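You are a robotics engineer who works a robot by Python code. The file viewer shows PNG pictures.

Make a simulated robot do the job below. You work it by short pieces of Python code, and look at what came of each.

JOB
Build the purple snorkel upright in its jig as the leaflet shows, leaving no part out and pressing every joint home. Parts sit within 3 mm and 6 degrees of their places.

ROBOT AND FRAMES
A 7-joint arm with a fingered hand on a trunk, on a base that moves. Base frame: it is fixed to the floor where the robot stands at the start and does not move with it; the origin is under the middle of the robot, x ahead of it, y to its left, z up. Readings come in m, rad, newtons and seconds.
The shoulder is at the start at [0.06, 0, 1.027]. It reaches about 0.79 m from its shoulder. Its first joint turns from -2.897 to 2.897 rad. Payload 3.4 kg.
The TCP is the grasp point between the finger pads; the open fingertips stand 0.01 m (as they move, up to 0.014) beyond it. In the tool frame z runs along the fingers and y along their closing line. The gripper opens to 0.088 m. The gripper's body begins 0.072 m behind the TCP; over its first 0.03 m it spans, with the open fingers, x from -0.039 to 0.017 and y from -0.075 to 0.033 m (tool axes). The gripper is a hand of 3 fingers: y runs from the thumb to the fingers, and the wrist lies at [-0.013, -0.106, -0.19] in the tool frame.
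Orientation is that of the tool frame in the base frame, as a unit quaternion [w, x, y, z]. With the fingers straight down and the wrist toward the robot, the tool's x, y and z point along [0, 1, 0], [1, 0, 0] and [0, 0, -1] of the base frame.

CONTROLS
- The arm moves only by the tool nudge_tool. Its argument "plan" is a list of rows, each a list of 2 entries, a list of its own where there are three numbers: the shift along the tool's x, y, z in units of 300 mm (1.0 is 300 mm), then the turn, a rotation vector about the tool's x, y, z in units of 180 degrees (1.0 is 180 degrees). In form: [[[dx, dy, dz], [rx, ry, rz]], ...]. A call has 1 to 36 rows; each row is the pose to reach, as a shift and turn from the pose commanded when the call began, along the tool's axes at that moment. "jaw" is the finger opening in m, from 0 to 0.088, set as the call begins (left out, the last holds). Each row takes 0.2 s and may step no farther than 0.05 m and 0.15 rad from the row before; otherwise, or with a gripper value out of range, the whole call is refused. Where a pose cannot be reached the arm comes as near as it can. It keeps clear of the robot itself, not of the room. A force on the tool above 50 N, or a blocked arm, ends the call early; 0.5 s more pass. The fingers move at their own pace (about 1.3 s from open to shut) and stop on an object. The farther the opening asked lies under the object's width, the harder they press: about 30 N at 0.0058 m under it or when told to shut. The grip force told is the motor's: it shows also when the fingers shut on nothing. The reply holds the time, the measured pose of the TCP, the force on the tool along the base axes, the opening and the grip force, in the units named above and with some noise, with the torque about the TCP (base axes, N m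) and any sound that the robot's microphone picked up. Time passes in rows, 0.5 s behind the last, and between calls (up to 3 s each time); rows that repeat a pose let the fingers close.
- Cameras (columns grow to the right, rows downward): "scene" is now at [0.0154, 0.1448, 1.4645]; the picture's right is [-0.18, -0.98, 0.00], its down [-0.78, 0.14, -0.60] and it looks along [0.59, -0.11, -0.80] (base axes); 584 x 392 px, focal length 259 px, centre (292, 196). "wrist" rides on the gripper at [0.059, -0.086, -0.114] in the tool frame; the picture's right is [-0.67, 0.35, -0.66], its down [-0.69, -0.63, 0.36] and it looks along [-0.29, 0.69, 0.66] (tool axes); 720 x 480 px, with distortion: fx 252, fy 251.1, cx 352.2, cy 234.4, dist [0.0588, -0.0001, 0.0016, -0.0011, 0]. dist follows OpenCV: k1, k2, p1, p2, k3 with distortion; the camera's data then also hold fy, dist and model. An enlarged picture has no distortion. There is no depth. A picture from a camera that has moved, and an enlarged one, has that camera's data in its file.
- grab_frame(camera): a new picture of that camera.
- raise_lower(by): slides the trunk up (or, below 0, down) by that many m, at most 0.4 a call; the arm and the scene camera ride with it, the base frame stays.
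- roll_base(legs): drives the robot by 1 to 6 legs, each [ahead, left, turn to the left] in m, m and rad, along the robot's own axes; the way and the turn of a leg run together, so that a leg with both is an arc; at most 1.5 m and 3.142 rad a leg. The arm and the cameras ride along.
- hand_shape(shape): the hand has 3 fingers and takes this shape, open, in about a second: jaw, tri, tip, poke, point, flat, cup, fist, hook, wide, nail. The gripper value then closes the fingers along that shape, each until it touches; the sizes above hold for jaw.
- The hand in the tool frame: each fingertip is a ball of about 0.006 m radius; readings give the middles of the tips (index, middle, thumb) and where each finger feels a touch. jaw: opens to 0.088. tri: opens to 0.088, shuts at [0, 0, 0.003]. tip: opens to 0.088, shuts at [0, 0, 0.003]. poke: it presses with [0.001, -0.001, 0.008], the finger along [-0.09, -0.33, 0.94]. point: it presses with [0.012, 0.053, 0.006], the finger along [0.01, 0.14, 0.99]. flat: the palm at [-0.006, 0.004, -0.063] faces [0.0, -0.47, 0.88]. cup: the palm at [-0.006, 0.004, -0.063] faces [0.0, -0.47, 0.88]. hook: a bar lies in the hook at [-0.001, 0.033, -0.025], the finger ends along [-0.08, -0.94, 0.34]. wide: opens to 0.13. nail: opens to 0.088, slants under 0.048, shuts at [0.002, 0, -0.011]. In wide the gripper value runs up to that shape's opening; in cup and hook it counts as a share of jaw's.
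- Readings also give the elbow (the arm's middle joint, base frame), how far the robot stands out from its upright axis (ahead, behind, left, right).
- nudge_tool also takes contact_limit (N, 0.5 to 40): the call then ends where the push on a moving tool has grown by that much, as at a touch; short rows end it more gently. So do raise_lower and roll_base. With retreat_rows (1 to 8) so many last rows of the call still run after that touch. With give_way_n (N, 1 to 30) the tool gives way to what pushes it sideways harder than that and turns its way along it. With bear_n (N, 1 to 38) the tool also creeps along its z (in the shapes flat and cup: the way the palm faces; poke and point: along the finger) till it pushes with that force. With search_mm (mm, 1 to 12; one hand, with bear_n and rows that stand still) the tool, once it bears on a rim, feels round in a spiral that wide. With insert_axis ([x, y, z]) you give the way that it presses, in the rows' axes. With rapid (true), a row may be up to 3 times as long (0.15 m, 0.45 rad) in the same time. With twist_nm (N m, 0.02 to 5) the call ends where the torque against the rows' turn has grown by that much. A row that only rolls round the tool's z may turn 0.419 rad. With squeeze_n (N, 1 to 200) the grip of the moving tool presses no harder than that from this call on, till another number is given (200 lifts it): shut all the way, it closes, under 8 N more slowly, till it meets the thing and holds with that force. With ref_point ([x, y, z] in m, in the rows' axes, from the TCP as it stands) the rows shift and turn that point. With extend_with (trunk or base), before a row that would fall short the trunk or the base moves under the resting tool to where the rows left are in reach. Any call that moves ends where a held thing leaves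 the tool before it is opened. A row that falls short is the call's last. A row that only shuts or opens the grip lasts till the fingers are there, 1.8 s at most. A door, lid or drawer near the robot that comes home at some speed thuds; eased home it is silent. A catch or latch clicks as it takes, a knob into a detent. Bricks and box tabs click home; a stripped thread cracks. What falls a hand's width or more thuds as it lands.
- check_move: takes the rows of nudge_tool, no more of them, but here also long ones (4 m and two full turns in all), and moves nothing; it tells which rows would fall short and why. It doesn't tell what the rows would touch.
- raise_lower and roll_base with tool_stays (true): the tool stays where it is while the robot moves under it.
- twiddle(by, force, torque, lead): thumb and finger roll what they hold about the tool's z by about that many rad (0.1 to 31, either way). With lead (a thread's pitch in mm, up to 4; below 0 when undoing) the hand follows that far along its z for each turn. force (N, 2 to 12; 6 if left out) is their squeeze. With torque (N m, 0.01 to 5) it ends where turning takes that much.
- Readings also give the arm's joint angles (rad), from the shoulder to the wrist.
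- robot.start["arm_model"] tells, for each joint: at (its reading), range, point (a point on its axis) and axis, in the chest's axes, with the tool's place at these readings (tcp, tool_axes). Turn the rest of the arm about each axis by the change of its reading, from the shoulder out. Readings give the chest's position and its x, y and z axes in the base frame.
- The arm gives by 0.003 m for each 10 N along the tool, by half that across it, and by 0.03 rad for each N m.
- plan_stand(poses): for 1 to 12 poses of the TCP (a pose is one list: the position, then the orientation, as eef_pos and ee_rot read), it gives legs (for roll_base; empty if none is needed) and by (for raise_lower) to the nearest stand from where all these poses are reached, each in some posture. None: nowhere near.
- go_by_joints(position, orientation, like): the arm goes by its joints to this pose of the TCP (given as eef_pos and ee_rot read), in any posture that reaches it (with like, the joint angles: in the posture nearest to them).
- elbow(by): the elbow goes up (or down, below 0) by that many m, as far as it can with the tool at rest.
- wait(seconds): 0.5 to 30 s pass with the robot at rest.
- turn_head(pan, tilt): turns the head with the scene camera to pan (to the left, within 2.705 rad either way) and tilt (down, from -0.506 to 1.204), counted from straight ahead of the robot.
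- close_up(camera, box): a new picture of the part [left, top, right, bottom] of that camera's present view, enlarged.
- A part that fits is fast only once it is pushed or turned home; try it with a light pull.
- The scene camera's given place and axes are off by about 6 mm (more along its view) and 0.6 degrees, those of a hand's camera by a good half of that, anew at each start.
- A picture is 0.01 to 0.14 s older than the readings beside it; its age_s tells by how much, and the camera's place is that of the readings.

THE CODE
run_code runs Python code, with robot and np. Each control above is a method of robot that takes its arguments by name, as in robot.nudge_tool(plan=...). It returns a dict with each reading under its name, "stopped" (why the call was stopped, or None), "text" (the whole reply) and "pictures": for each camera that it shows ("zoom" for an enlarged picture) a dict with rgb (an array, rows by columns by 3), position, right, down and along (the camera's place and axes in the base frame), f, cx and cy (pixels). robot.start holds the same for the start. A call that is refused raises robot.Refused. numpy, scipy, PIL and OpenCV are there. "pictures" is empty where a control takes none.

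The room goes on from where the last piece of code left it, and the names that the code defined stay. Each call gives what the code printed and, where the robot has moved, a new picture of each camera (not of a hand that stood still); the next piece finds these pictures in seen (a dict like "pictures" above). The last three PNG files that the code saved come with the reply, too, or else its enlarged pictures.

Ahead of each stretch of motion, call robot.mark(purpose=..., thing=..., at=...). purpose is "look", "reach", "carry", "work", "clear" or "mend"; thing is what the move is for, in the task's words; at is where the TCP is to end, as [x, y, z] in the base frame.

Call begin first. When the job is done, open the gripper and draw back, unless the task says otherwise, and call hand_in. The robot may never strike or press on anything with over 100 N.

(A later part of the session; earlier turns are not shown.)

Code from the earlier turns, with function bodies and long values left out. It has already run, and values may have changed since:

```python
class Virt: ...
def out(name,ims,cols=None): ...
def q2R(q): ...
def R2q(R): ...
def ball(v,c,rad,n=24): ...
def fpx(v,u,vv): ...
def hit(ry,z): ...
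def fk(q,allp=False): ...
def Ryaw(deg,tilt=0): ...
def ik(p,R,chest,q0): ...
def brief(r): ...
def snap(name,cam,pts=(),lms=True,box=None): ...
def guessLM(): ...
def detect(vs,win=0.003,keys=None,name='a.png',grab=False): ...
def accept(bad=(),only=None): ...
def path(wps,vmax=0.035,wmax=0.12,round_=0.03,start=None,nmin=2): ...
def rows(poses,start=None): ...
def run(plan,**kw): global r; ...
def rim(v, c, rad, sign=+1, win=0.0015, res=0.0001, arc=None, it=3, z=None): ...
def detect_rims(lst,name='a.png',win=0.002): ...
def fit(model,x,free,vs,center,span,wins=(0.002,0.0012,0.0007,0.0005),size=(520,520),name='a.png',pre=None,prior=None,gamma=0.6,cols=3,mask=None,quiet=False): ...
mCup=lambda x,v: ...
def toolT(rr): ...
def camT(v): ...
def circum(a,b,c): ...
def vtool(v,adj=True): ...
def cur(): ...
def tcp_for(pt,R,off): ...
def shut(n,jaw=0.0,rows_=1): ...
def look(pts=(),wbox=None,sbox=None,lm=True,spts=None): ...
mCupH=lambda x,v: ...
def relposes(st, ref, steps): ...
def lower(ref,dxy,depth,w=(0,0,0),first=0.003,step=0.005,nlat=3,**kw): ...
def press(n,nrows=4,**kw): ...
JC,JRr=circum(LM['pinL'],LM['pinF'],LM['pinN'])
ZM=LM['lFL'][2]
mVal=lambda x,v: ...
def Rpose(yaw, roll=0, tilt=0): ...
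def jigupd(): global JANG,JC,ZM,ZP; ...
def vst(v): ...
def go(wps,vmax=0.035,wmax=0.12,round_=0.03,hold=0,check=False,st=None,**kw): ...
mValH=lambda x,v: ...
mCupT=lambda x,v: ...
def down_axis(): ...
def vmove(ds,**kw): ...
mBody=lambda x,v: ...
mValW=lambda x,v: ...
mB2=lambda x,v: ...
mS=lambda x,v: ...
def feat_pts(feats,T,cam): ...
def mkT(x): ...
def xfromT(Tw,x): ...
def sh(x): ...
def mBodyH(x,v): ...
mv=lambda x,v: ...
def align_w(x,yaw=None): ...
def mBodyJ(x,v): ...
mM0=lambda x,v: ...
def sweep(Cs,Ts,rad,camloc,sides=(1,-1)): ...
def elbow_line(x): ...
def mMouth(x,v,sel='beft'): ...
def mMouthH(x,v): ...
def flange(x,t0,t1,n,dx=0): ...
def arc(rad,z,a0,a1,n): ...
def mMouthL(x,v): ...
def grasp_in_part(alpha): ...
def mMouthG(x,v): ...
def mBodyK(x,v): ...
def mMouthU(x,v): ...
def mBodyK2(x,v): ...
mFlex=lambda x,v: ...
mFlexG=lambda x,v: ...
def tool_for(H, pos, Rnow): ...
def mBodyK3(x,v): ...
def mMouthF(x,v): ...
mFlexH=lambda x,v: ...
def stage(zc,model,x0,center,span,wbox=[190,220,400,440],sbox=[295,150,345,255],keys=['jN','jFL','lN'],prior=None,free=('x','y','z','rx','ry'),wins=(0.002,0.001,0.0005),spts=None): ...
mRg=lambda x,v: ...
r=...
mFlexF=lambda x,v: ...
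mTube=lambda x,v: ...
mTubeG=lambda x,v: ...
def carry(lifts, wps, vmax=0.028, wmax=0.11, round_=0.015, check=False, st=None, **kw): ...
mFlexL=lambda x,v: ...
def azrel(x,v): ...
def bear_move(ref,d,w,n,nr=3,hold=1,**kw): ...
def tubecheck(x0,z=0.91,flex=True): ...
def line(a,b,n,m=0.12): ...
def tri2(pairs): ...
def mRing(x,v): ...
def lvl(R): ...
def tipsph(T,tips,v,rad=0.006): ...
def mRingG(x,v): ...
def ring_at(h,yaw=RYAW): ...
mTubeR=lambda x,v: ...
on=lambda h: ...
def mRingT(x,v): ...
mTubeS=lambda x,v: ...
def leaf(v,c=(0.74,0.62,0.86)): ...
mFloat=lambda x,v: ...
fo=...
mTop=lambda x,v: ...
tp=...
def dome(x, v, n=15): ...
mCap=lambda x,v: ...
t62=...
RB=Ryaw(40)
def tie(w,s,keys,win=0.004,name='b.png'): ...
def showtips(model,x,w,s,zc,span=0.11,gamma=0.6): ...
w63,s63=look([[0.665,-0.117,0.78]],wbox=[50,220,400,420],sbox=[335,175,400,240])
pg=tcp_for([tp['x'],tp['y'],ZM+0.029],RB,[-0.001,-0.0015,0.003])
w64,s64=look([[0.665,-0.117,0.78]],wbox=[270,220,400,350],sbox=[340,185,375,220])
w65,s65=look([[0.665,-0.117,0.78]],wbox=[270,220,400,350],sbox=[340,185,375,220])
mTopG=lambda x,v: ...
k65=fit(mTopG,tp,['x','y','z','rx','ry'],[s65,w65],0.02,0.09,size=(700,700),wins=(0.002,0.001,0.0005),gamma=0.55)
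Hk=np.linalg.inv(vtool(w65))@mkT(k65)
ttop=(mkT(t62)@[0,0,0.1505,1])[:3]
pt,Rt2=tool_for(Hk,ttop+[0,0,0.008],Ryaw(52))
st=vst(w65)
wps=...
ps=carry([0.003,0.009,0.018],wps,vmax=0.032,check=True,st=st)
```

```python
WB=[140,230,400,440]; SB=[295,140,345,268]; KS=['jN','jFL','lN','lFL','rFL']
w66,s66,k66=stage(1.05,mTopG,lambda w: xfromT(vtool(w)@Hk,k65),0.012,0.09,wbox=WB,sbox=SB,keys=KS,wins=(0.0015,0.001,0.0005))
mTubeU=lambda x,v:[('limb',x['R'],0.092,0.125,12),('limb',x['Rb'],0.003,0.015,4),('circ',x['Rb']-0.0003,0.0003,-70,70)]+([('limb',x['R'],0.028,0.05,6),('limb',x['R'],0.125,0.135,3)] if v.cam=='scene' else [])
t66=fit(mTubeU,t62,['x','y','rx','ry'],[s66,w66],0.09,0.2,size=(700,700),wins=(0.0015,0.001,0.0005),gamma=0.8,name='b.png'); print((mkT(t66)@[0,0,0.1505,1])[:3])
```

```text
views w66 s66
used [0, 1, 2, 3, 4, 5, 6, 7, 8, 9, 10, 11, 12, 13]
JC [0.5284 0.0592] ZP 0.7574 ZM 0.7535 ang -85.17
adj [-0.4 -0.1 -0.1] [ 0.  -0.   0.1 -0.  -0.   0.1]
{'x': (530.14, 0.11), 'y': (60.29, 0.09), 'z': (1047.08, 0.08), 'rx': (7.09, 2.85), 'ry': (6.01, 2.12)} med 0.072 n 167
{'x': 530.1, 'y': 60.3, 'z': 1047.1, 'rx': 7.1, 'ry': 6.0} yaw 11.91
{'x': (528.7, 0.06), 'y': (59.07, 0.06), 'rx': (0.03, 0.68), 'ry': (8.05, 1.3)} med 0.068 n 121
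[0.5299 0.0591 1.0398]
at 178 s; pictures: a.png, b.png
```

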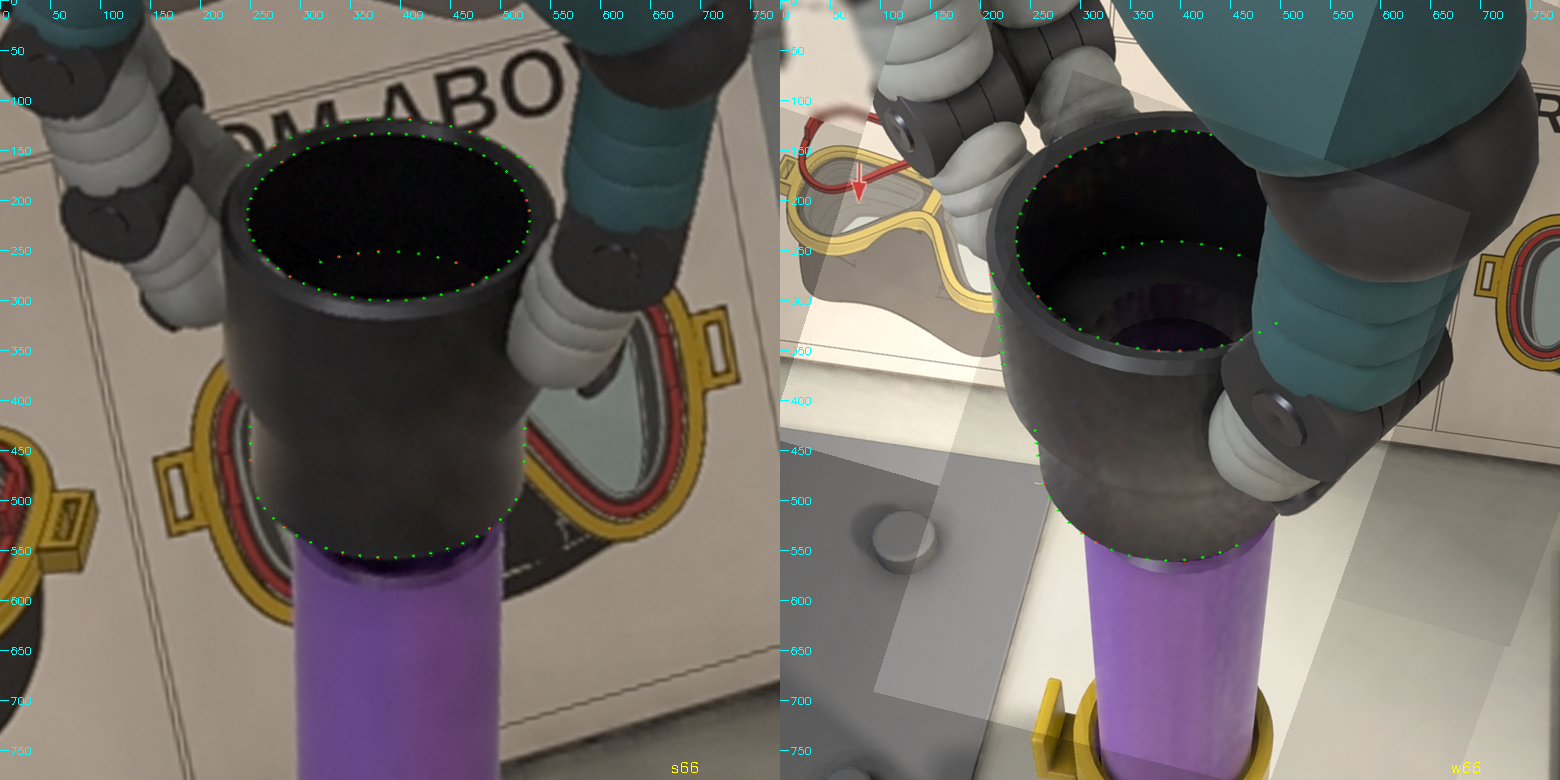

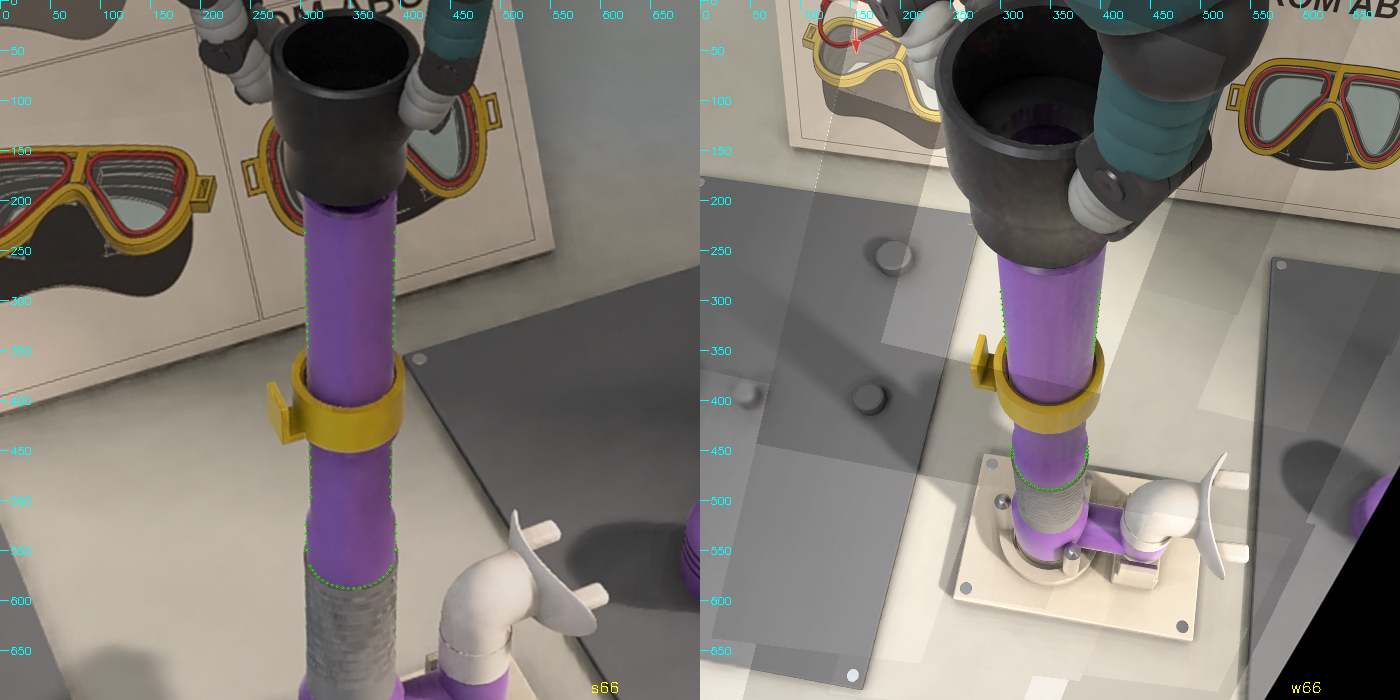

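```python
ref=np.array([k66['x'],k66['y'],k66['z']]); tgt=np.array([0.5298,0.0591])
robot.mark(purpose='carry',thing='black top',at=[0.530,0.061,1.058])
lower(ref,tgt-ref[:2],0.022,w=[-0.007,-0.008,0],first=0.004,step=0.004,nlat=3,contact_limit=4)
Hk2=np.linalg.inv(vtool(w66))@mkT(k66)
def topcheck(x0,zc=1.04):
    w,s,k=stage(zc,mTopG,x0,0.012,0.09,wbox=WB,sbox=SB,keys=KS,wins=(0.0015,0.001,0.0005))
    t=fit(mTubeU,t62,['x','y','rx','ry'],[s,w],0.09,0.2,size=(700,700),wins=(0.002,0.001,0.0005),gamma=0.8,name='b.png'); tt=(mkT(t)@[0,0,0.1505,1])[:3]
    print('tube top',np.round(tt*1000,1),'depth',round((tt[2]-k['z'])*1000,1),'rim',np.round((mkT(k)@[0,0,k['H'],1])[:3]*1000,1),'kink',round((k['rx']-t['rx'])*1000,1),round((k['ry']-t['ry'])*1000,1))
    return w,s,k,t
mTubeU=lambda x,v:[('limb',x['R'],0.092,0.118,12),('limb',x['Rb'],0.003,0.015,4),('circ',x['Rb']-0.0003,0.0003,-70,70)]+([('limb',x['R'],0.028,0.05,6),('limb',x['R'],0.118,0.126,3)] if v.cam=='scene' else [])
w67,s67,k67,t67=topcheck(lambda w: xfromT(vtool(w)@Hk2,k66))
```

```text
t=180.4 | stopped=None | eef_pos=[0.5297, 0.0629, 1.0581] | ee_rot=[0.018, 0.324, 0.946, -0.006] | ft_force=[0.4, 0.1, 1.2] | moment=[0.02, 0.03, -0.01] | gripper_width=0.0303 | grasp_force=11.0 | joint angles=[0.171, -0.105, -0.063, 1.693, 0.586, 1.274, -1.251]
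   extra {'touch': [[0.0033, 0.0151, 0.0031], [-0.0088, 0.0161, 0.003], [0.0, -0.02, 0.0027]], "joints allow a turn about the tool's z of": [2.793, -1.222]}
   moved mm [ -1.4  -1.2 -20.5] planned [ -0.6  -1.  -22. ]
    []
views w67 s67
used [0, 1, 2, 3, 4, 5, 6, 7, 8, 9, 10, 11, 12, 13]
JC [0.5284 0.0592] ZP 0.7574 ZM 0.7535 ang -85.17
adj [ 0.4 -0.  -0. ] [ 0.  -0.1  0.1 -0.1 -0.   0.1]
{'x': (529.48, 0.1), 'y': (58.89, 0.09), 'z': (1027.03, 0.08), 'rx': (2.33, 2.75), 'ry': (-3.62, 1.98)} med 0.045 n 168
{'x': 529.5, 'y': 58.9, 'z': 1027.0, 'rx': 2.3, 'ry': -3.6} yaw 11.91
{'x': (528.34, 0.06), 'y': (59.13, 0.06), 'rx': (-0.34, 0.72), 'ry': (5.83, 1.39)} med 0.069 n 121
tube top [ 529.2   59.2 1039.8] depth 12.8 rim [ 529.3   58.8 1064.4] kink 2.7 -9.4
at 180 s; pictures: scene, wrist, a.png, b.png
```

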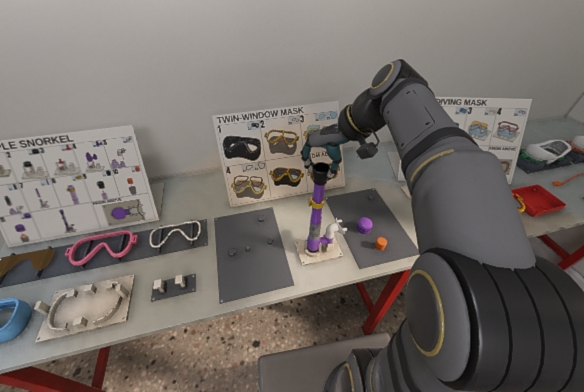

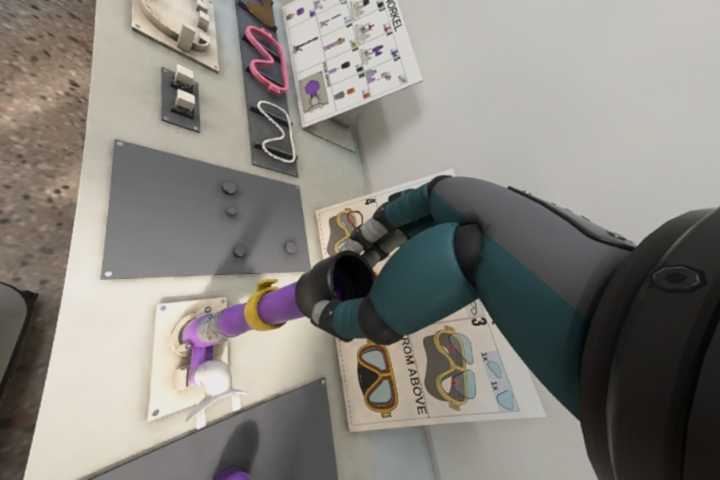

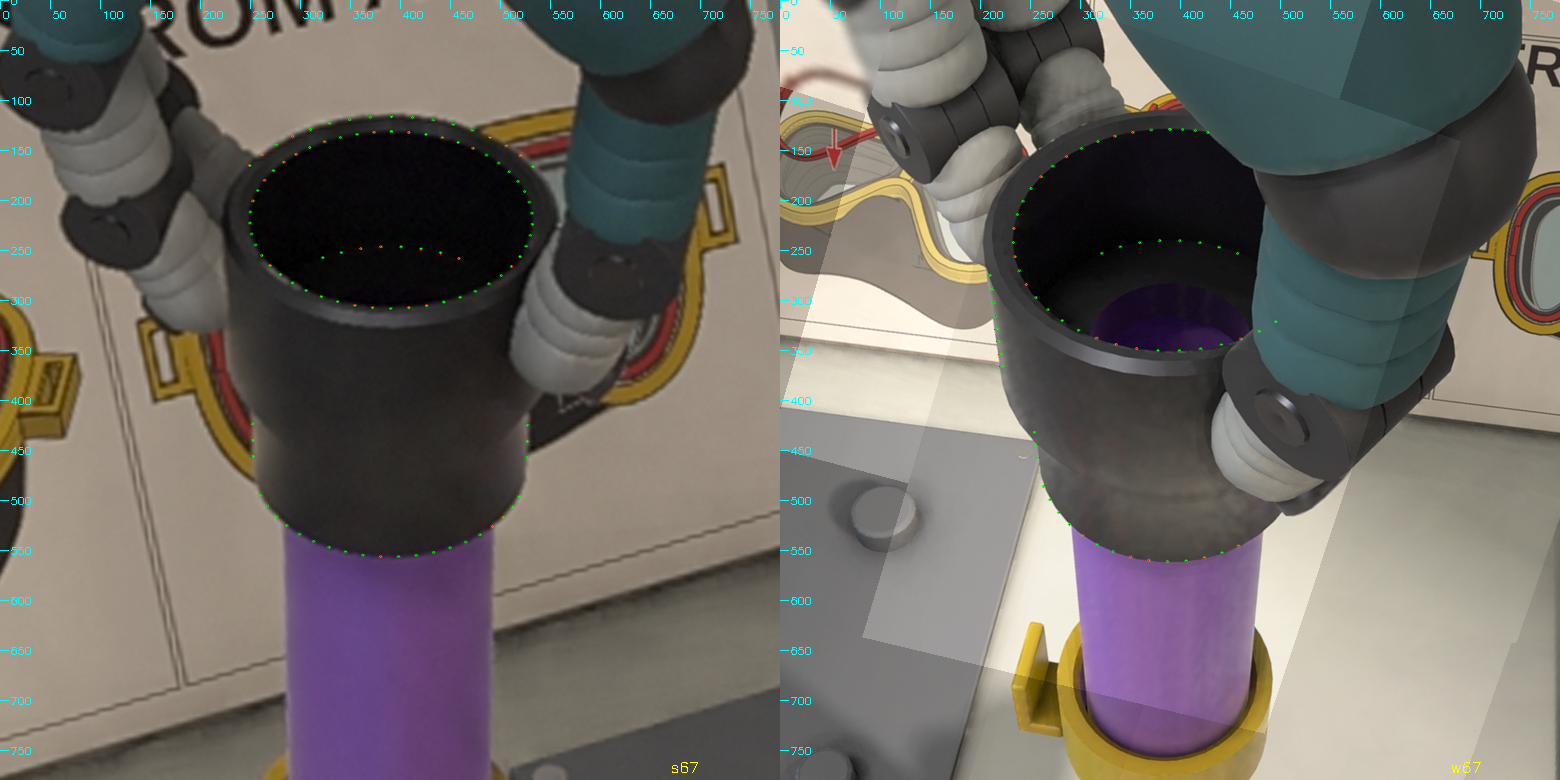

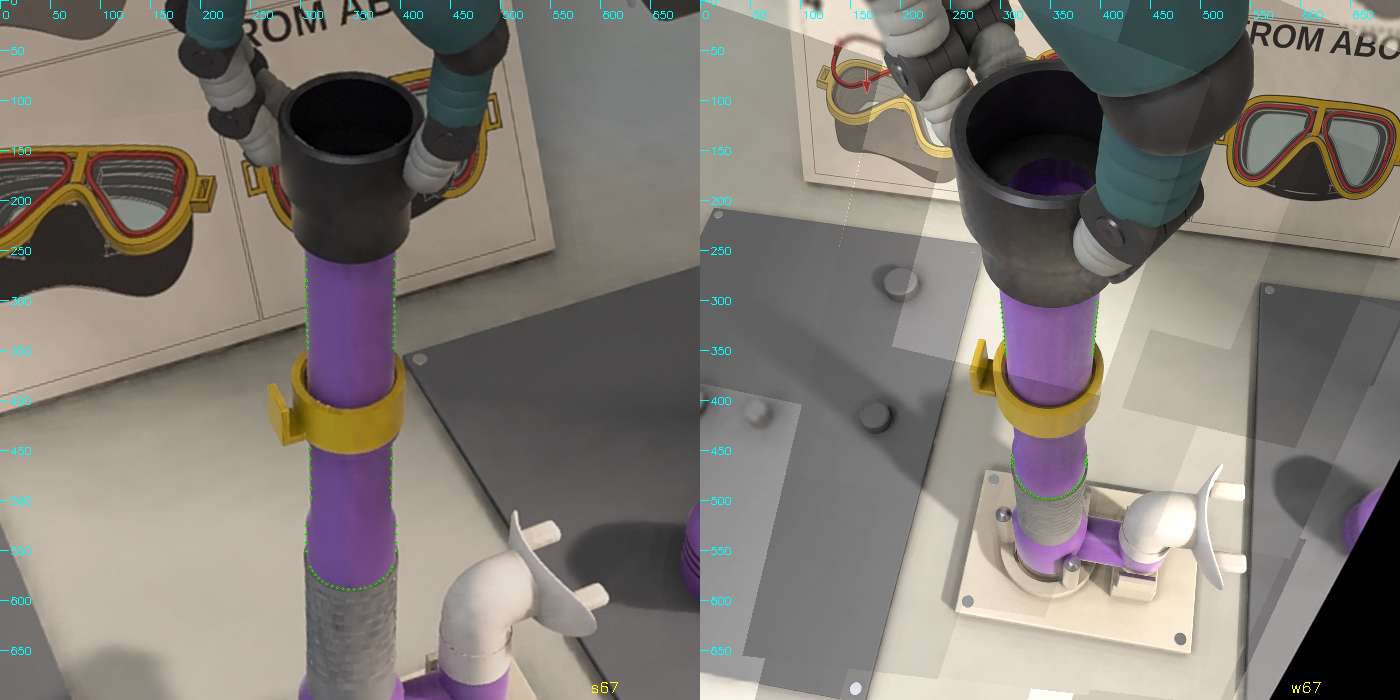

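```python
robot.mark(purpose='work',thing='black top onto the tube',at=[0.530,0.062,1.053])
press(14,nrows=5,insert_axis=down_axis(),squeeze_n=14); print(r['fingertips'])
x0=dict(k67); x0['z']-=0.002
w68,s68,k68,t68=topcheck(x0)
```

```text
t=181.6 | stopped=None | eef_pos=[0.5286, 0.062, 1.0563] | ee_rot=[0.022, 0.326, 0.945, -0.005] | ft_force=[-1.0, 0.6, 12.8] | moment=[-0.04, -0.01, -0.02] | gripper_width=0.03 | grasp_force=14.4 | joint angles=[0.169, -0.108, -0.065, 1.709, 0.59, 1.262, -1.26]
   extra {'mean force': [-0.1, 0.5, 8.36], 'touch': [[0.0038, 0.015, 0.003], [-0.0089, 0.016, 0.0029], [-0.0016, -0.0192, 0.0014]], "joints allow a turn about the tool's z of": [2.618, -1.222], 'heard': 'snap'}
   moved mm [ 0.2  0.2 -2.3]
    ['mean force: [-0.1, 0.5, 8.36]', 'touch: [[0.0038, 0.015, 0.003], [-0.0089, 0.016, 0.0029], [-0.0016, -0.0192, 0.0014]]', "joints allow a turn about the tool's z of: [2.618, -1.222]", 'heard: snap']
[[0.0066, 0.0178, 0.0027], [-0.0089, 0.0197, 0.0025], [-0.0005, -0.0238, 0.0026]]
views w68 s68
used [0, 1, 2, 3, 4, 5, 6, 7, 8, 9, 10, 11, 12, 13]
JC [0.5284 0.0592] ZP 0.7574 ZM 0.7535 ang -85.17
adj [-0.3 -0.3 -0.5] [-0.1 -0.1  0.  -0.   0.  -0. ]
{'x': (528.97, 0.1), 'y': (58.99, 0.08), 'z': (1025.59, 0.08), 'rx': (3.62, 2.66), 'ry': (1.97, 2.15)} med 0.044 n 167
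{'x': 529.0, 'y': 59.0, 'z': 1025.6, 'rx': 3.6, 'ry': 2.0} yaw 11.91
{'x': (528.31, 0.06), 'y': (59.42, 0.07), 'rx': (3.08, 0.73), 'ry': (3.42, 1.32)} med 0.065 n 120
tube top [ 528.8   59.  1039.8] depth 14.2 rim [ 529.    58.9 1062.9] kink 0.5 -1.4
at 182 s; pictures: scene, wrist, a.png, b.png
```

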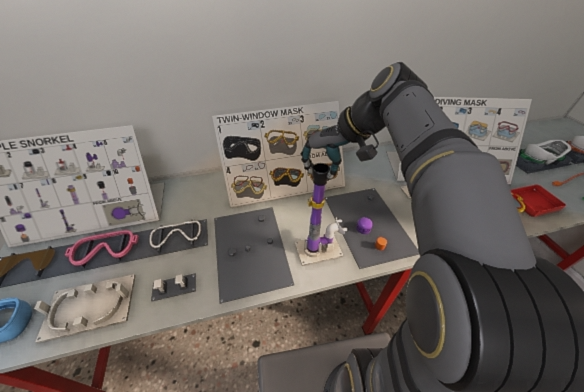

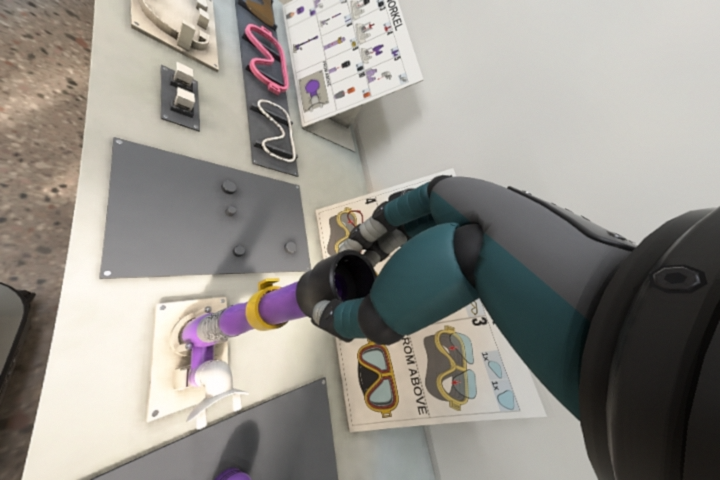

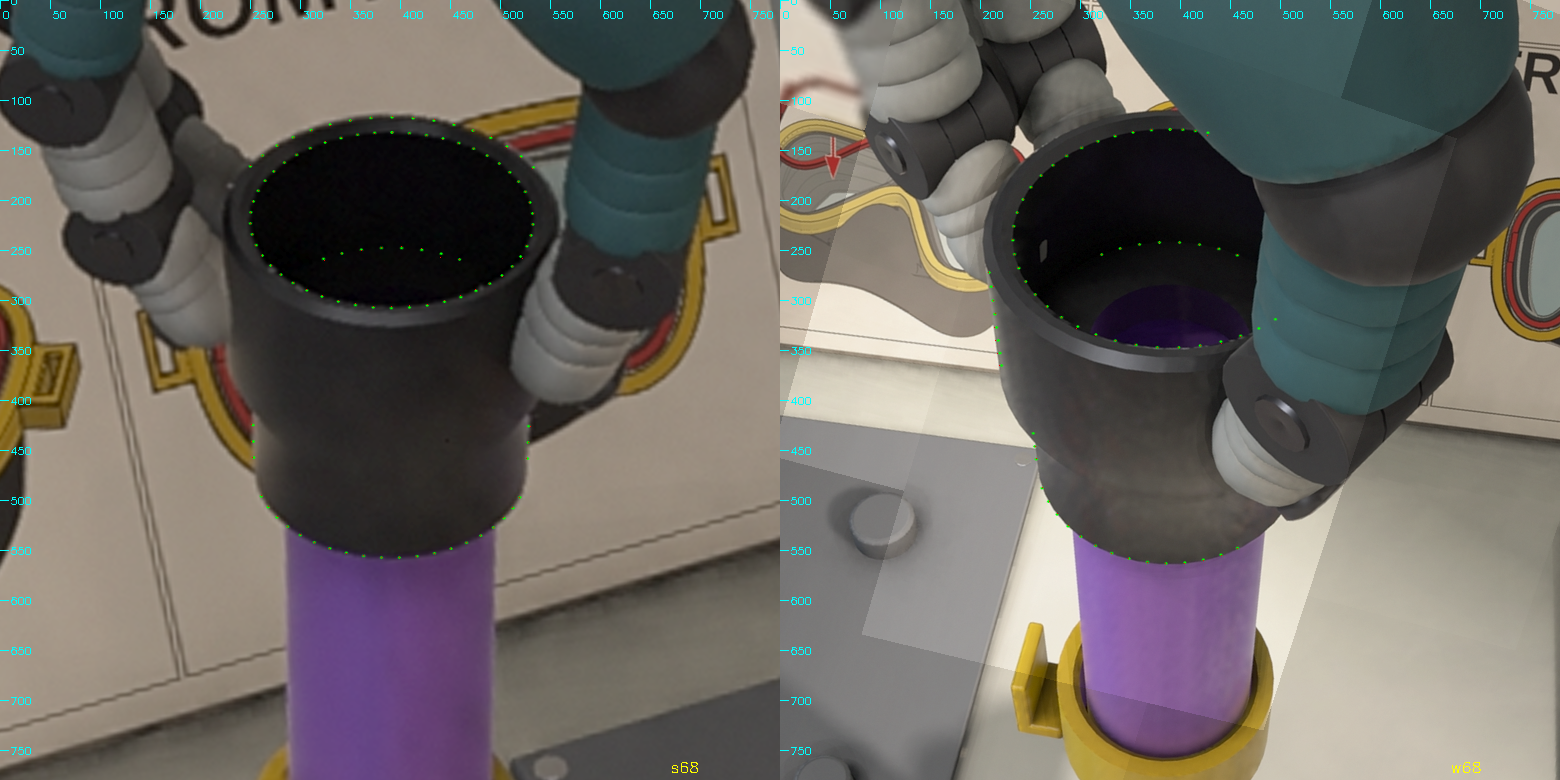

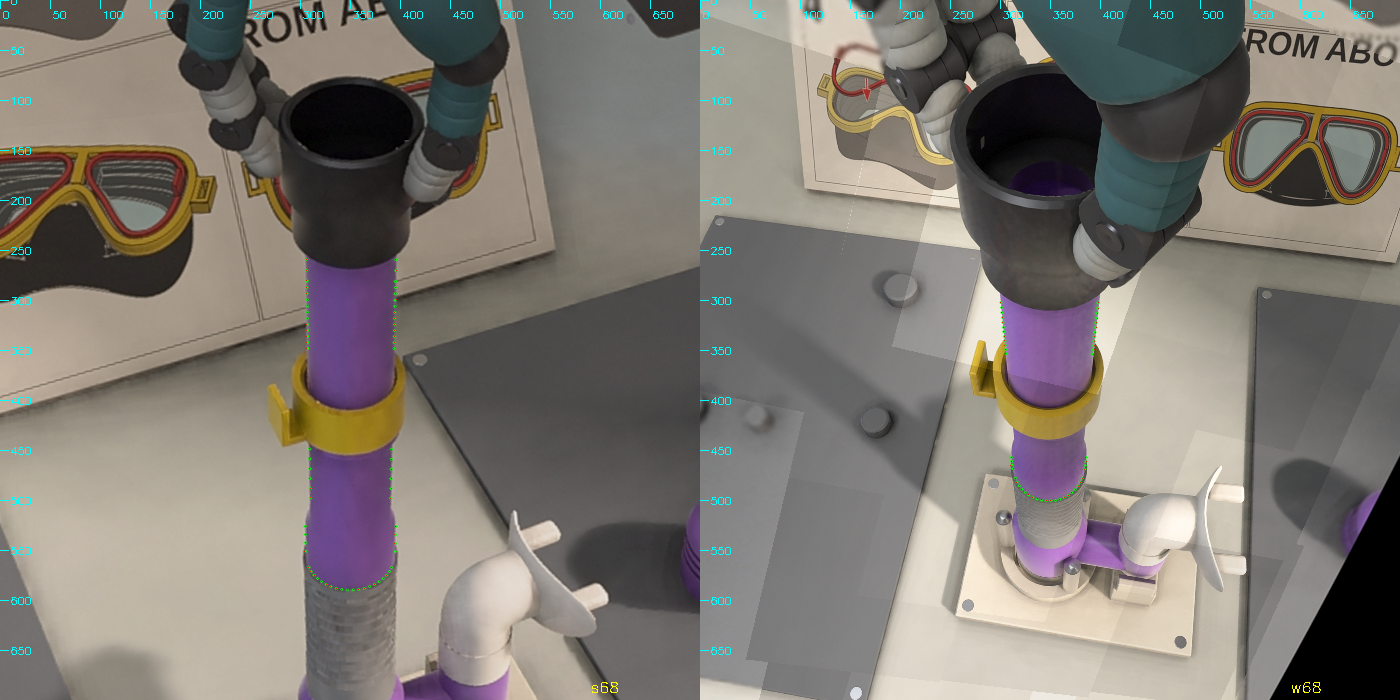

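```python
RF=Ryaw(50)
pgF=tcp_for([fo['x'],fo['y'],ZM+0.0243],RF,[-0.001,-0.002,0.003]); print(pgF)
robot.mark(purpose='clear',thing='black top',at=[0.529,0.062,1.09])
press(1.5,nrows=4,insert_axis=down_axis(),squeeze_n=10)
st=cur()
vmove([0.0,0.001,0.004,0.012,0.022],jaw=0.052)
```

```text
[ 0.508  -0.1389  0.7808]
t=182.8 | stopped=None | eef_pos=[0.53, 0.0626, 1.0582] | ee_rot=[0.019, 0.325, 0.946, -0.006] | ft_force=[0.2, -0.8, 1.3] | moment=[0.01, 0.05, -0.01] | gripper_width=0.0303 | grasp_force=9.7 | joint angles=[0.169, -0.105, -0.065, 1.696, 0.586, 1.271, -1.253]
   extra {'mean force': [-0.18, 0.3, 5.66], 'touch': [[0.0035, 0.0151, 0.003], [-0.0077, 0.0163, 0.0032], [-0.0004, -0.0194, 0.0018]], "joints allow a turn about the tool's z of": [2.618, -1.222]}
   moved mm [0.4 1.  0.3]
    ['mean force: [-0.18, 0.3, 5.66]', 'touch: [[0.0035, 0.0151, 0.003], [-0.0077, 0.0163, 0.0032], [-0.0004, -0.0194, 0.0018]]', "joints allow a turn about the tool's z of: [2.618, -1.222]"]
t=185.4 | stopped=None | eef_pos=[0.5289, 0.0613, 1.0783] | ee_rot=[0.019, 0.325, 0.946, -0.006] | ft_force=[0.4, 0.6, 0.8] | moment=[0.0, -0.02, 0.01] | gripper_width=0.0512 | grasp_force=0.0 | joint angles=[0.169, -0.094, -0.065, 1.618, 0.578, 1.33, -1.215]
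   extra {"joints allow a turn about the tool's z of": [2.618, -1.047]}
   moved mm [ 0.4 -2.5 20.9] tips [[0.0061, 0.0317, 0.003], [-0.0094, 0.032, 0.003], [0.0006, -0.0334, 0.0031]]
at 185 s; pictures: scene, wrist
```

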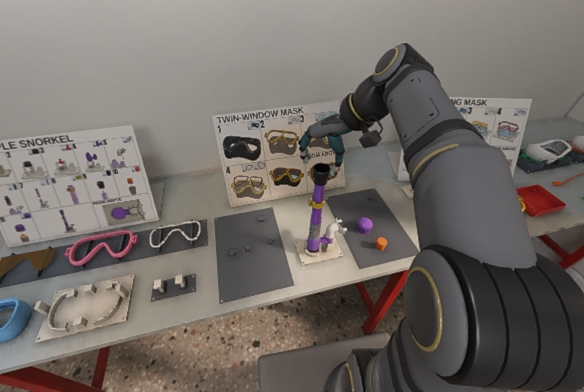

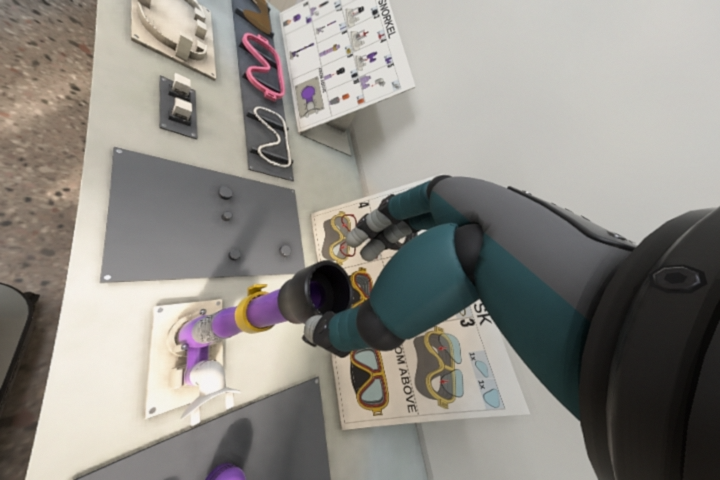

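```python
w69,s69,k69,t69=topcheck(k68)
st=cur()
wps=[(st[0]+[0.002,-0.012,0.01],st[1]),([0.522,-0.075,1.07],RF),(pgF+[0.002,0.008,0.12],RF),(pgF+[0,0,0.026],RF)]
go(wps,vmax=0.04,round_=0.02,check=True)
for p,R in path(wps,0.04,0.12,0.02,start=st): print(np.round(p,3))
```

```text
views w69 s69
used [0, 1, 2, 3, 4, 5, 6, 7, 8, 9, 10, 11, 12, 13]
JC [0.5285 0.0592] ZP 0.7574 ZM 0.7535 ang -85.18
adj [-0.5  0.7  0.8] [ 0.   0.   0.1 -0.  -0.   0.1]
{'x': (529.23, 0.11), 'y': (58.57, 0.09), 'z': (1025.87, 0.09), 'rx': (8.51, 2.55), 'ry': (3.23, 2.14)} med 0.065 n 170
{'x': 529.2, 'y': 58.6, 'z': 1025.9, 'rx': 8.5, 'ry': 3.2} yaw 11.91
{'x': (528.7, 0.06), 'y': (59.07, 0.06), 'rx': (4.37, 0.71), 'ry': (2.57, 1.39)} med 0.064 n 121
tube top [ 529.1   58.4 1039.8] depth 13.9 rim [ 529.4   58.3 1063.2] kink 4.1 0.7
14 every row is in reach
fingertips at the last pose, as now bent (base frame): [[0.524, -0.11, 0.805], [0.535, -0.119, 0.805], [0.486, -0.163, 0.804]]
[0.532 0.055 1.082]
[0.531 0.037 1.085]
[0.529 0.004 1.081]
[ 0.526 -0.032  1.076]
[ 0.523 -0.066  1.069]
[ 0.52  -0.084  1.042]
[ 0.518 -0.096  1.007]
[ 0.515 -0.107  0.972]
[ 0.513 -0.119  0.938]
[ 0.51  -0.129  0.903]
[ 0.509 -0.134  0.867]
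[ 0.509 -0.137  0.834]
[ 0.508 -0.138  0.814]
[ 0.508 -0.139  0.807]
at 185 s; pictures: scene, wrist, a.png, b.png
```

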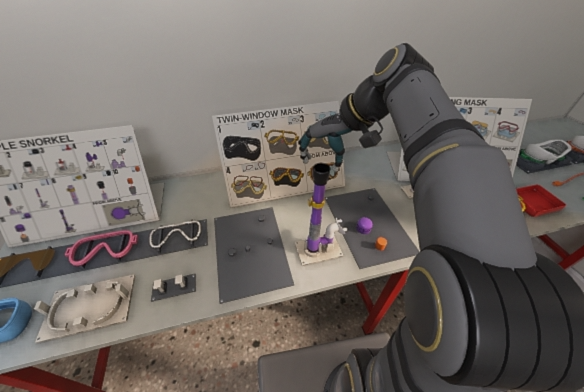

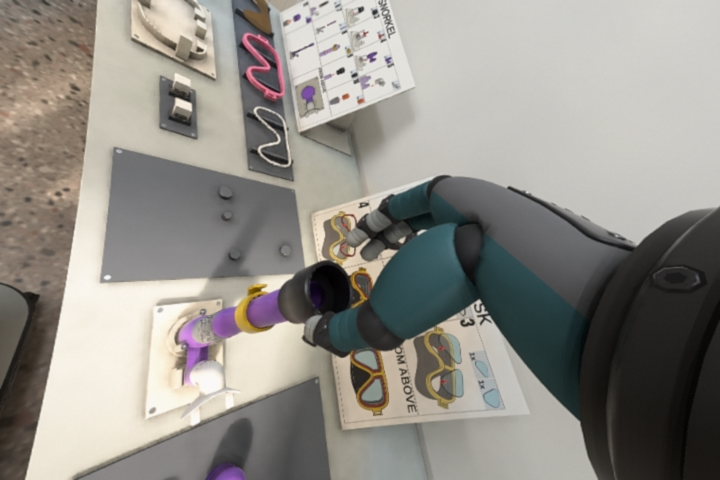

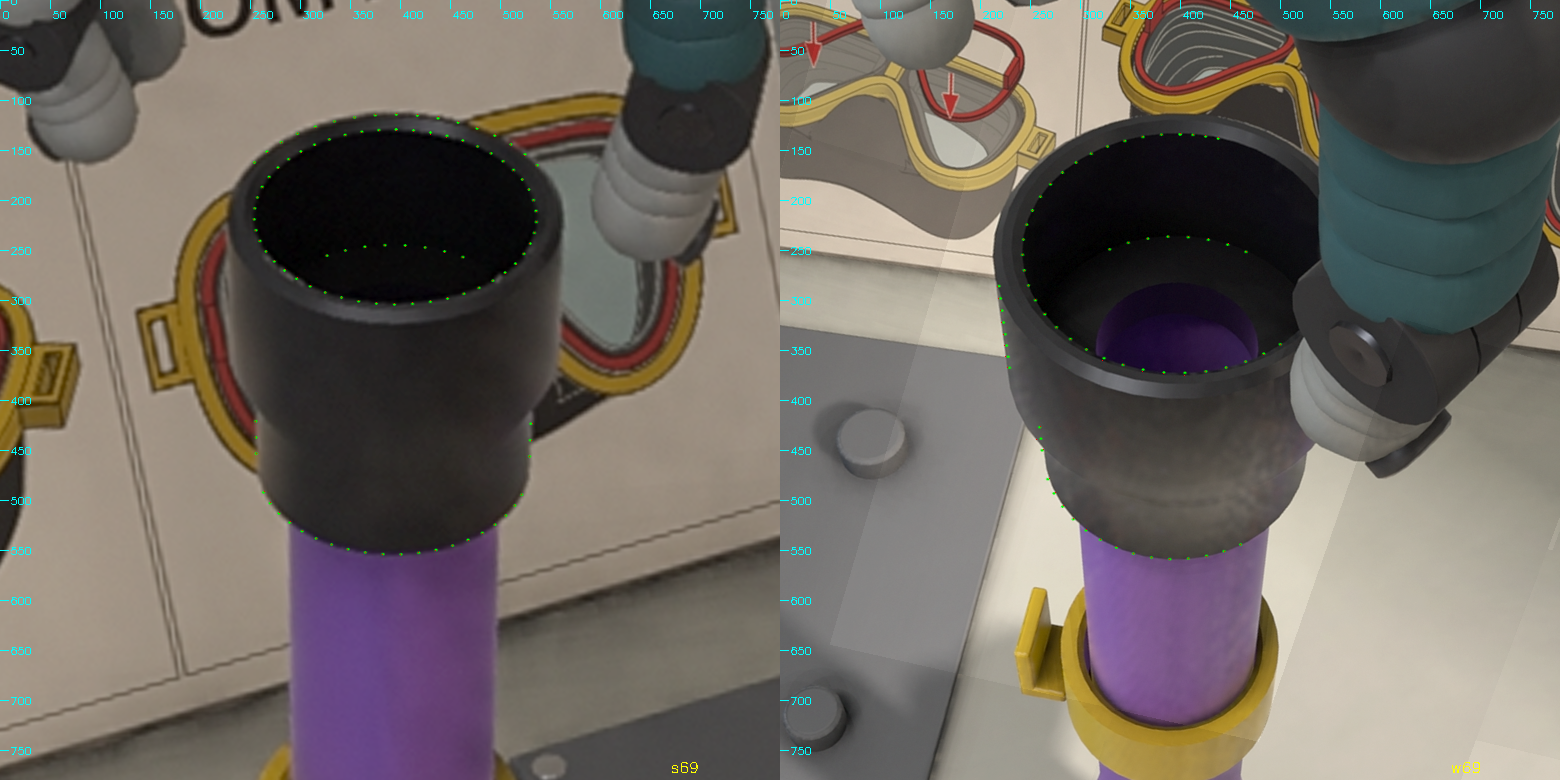

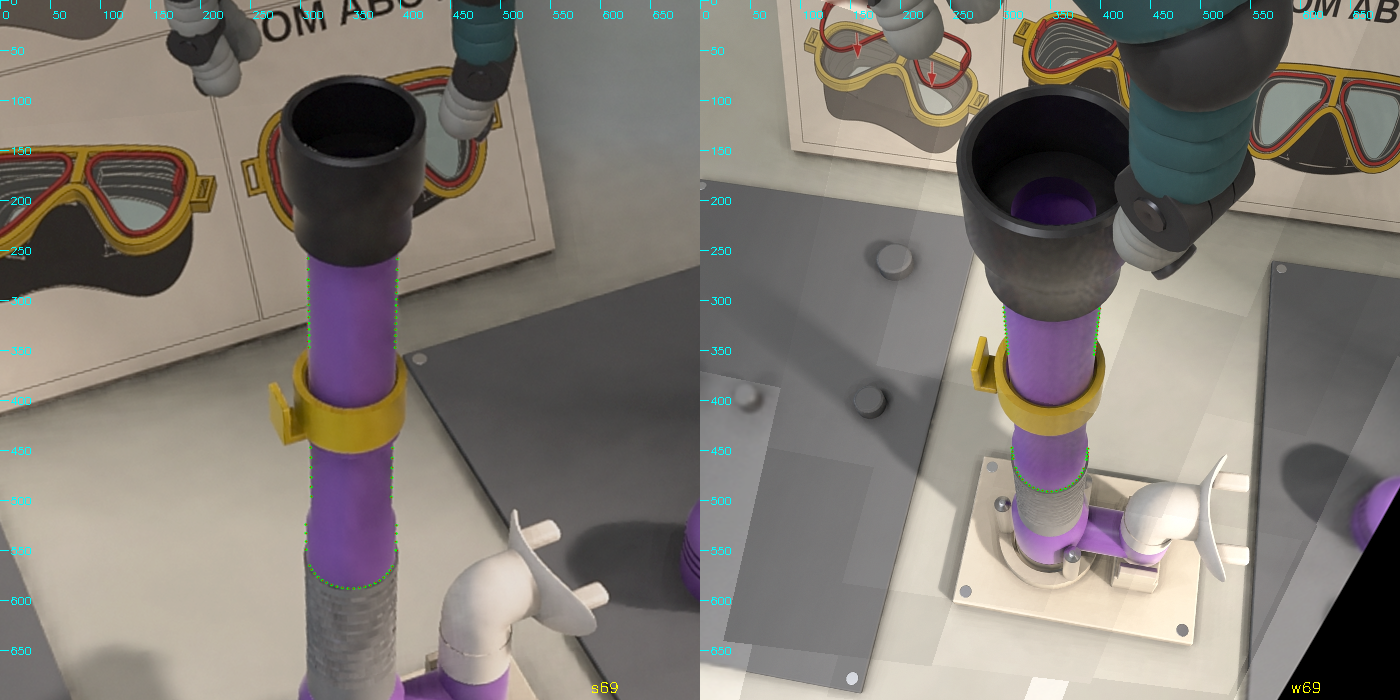

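```python
robot.mark(purpose='reach',thing='orange float',at=np.round(pgF,4).tolist())
go(wps,vmax=0.04,round_=0.02,jaw=0.043)
w70,s70=look([[0.5075,-0.141,0.775]],wbox=[260,230,400,370],sbox=[360,215,400,258])
tie(w70,s70,['rFL','rN','jFR','jN','qFL','qNR'])
fo['z']=ZM
showtips(mFloat,fo,w70,s70,0.0243)
```

```text
t=188.6 | stopped=None | eef_pos=[0.5063, -0.1391, 0.8083] | ee_rot=[0.0, 0.341, 0.94, 0.0] | ft_force=[0.5, -0.1, 0.2] | moment=[0.0, 0.03, 0.02] | gripper_width=0.043 | grasp_force=0.2 | joint angles=[0.531, 0.468, -0.276, 1.836, 0.881, 1.121, -2.168]
   extra {"joints allow a turn about the tool's z of": [1.222, -2.269]}
   now [ 0.5086 -0.1382  0.8063] err mm [ 0.6  0.7 -0.6] mrad [2.  2.8 1.4]
views w70 s70
used [('w70', 'jFR'), ('w70', 'jNL'), ('w70', 'jNR'), ('w70', 'rNL'), ('s70', 'jNL'), ('s70', 'jNR'), ('s70', 'rFL')]
JC [0.5285 0.0592] ZP 0.7574 ZM 0.7535 ang -85.18
adj [-0.6  0.2  1. ]
TCP [ 0.508  -0.1381  0.8073] [0.5063, -0.1391, 0.8083] part in tool [-1.6 -2.7 29.5]
at 189 s; pictures: scene, wrist, b.png, a.png
```

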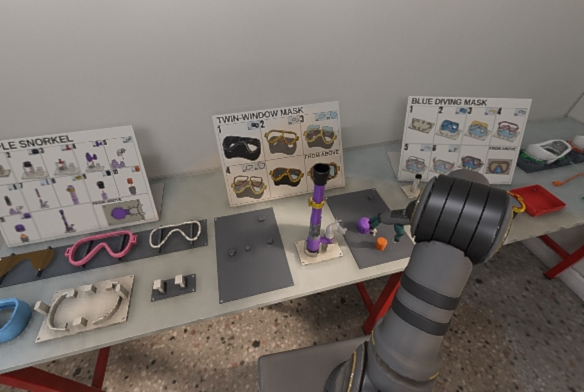

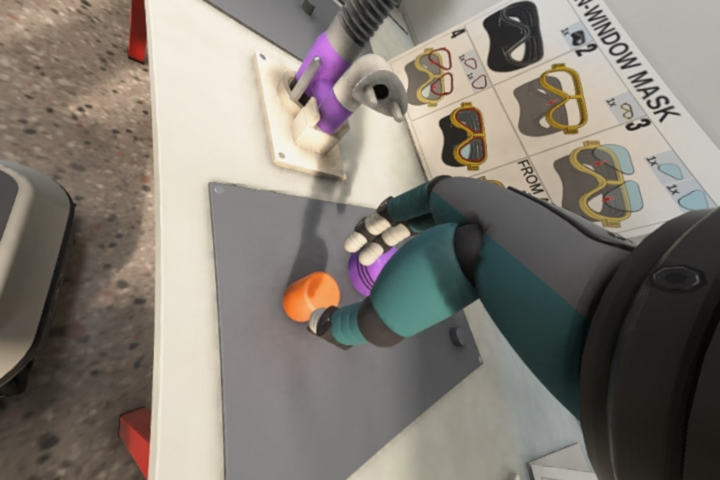

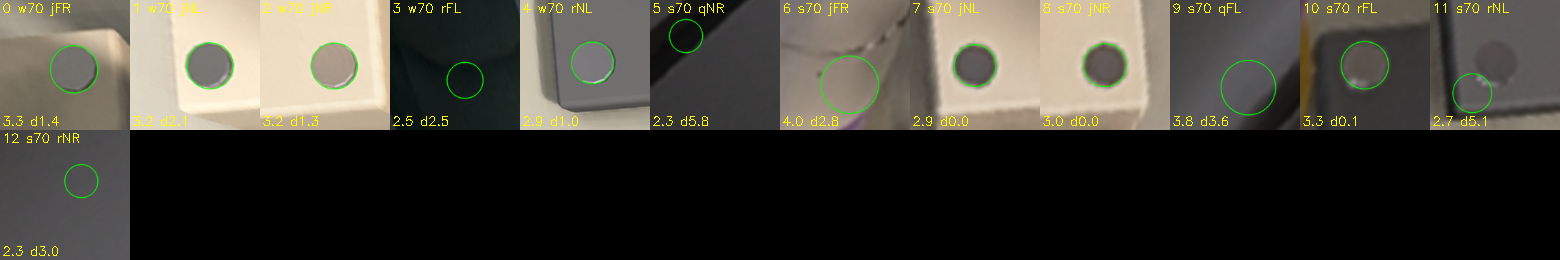

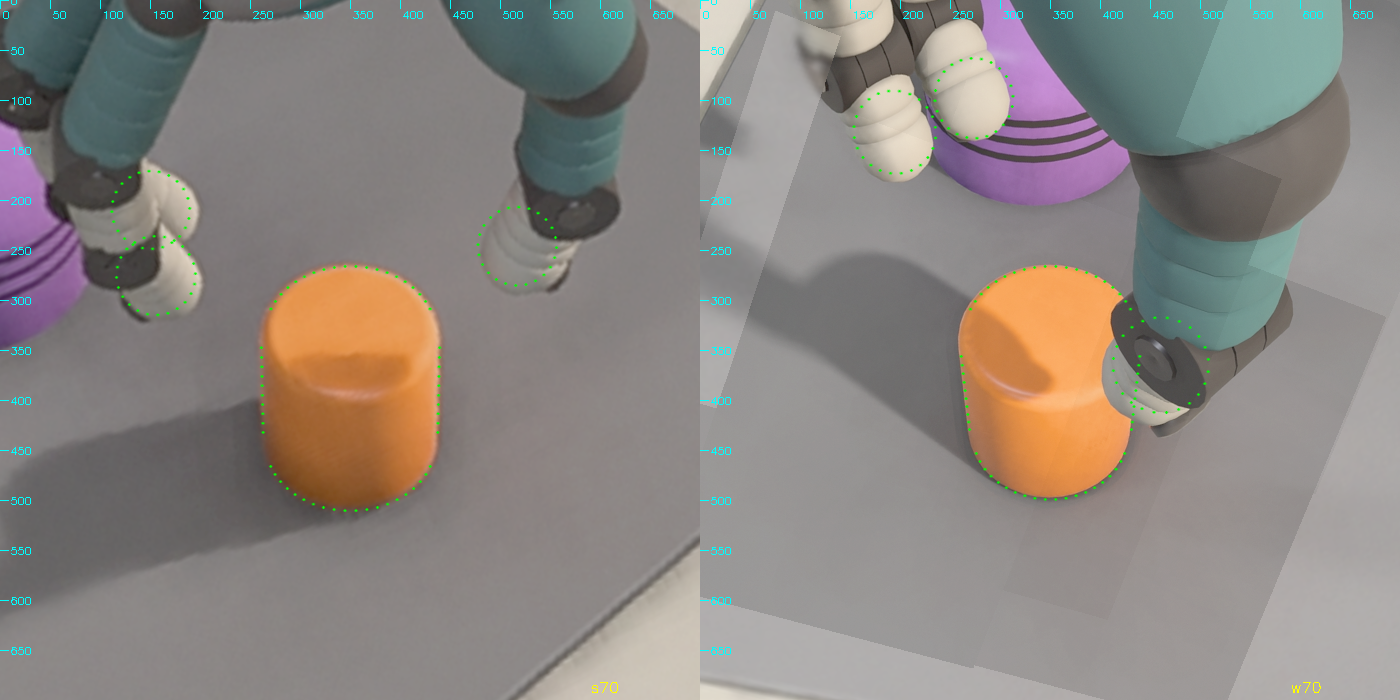

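```python
w70.cover([250,0,420,185])
pgF=tcp_for([fo['x'],fo['y'],ZM+0.0243],RF,[-0.0012,-0.002,0.003])
go([(pgF,RF)],vmax=0.009,st=vst(w70))
w71,s71=look([[0.5075,-0.141,0.775]],wbox=[280,230,400,350],sbox=[365,220,400,258])
tie(w71,s71,['rNL','jFR','jN'])
showtips(mFloat,fo,w71,s71,0.0243,span=0.09)
out('b.png',[Virt(w70,[JC[0],JC[1]-0.02,0.815],0.17,(900,900)).show(gamma=0.8)])
```

```text
t=190.1 | stopped=None | eef_pos=[0.5084, -0.1384, 0.78] | ee_rot=[0.005, 0.341, 0.94, 0.001] | ft_force=[0.1, 0.3, 0.3] | moment=[0.0, 0.0, -0.03] | gripper_width=0.043 | grasp_force=0.0 | joint angles=[0.55, 0.529, -0.253, 1.848, 0.925, 1.072, -2.238]
   extra {"joints allow a turn about the tool's z of": [1.222, -2.269]}
   now [ 0.5093 -0.1378  0.7804] err mm [ 1.4  1.  -0.4] mrad [ 1.6 -4.3  1.6]
views w71 s71
used [('w71', 'jFR'), ('w71', 'jNL'), ('w71', 'jNR'), ('w71', 'rNL'), ('s71', 'jNL'), ('s71', 'jNR')]
JC [0.5285 0.0592] ZP 0.7574 ZM 0.7535 ang -85.17
adj [-0.2  0.  -0.1]
TCP [ 0.5091 -0.1378  0.7803] [0.5084, -0.1384, 0.78] part in tool [-0.9 -3.6  2.5]
at 190 s; pictures: scene, wrist, a.png, b.png
```

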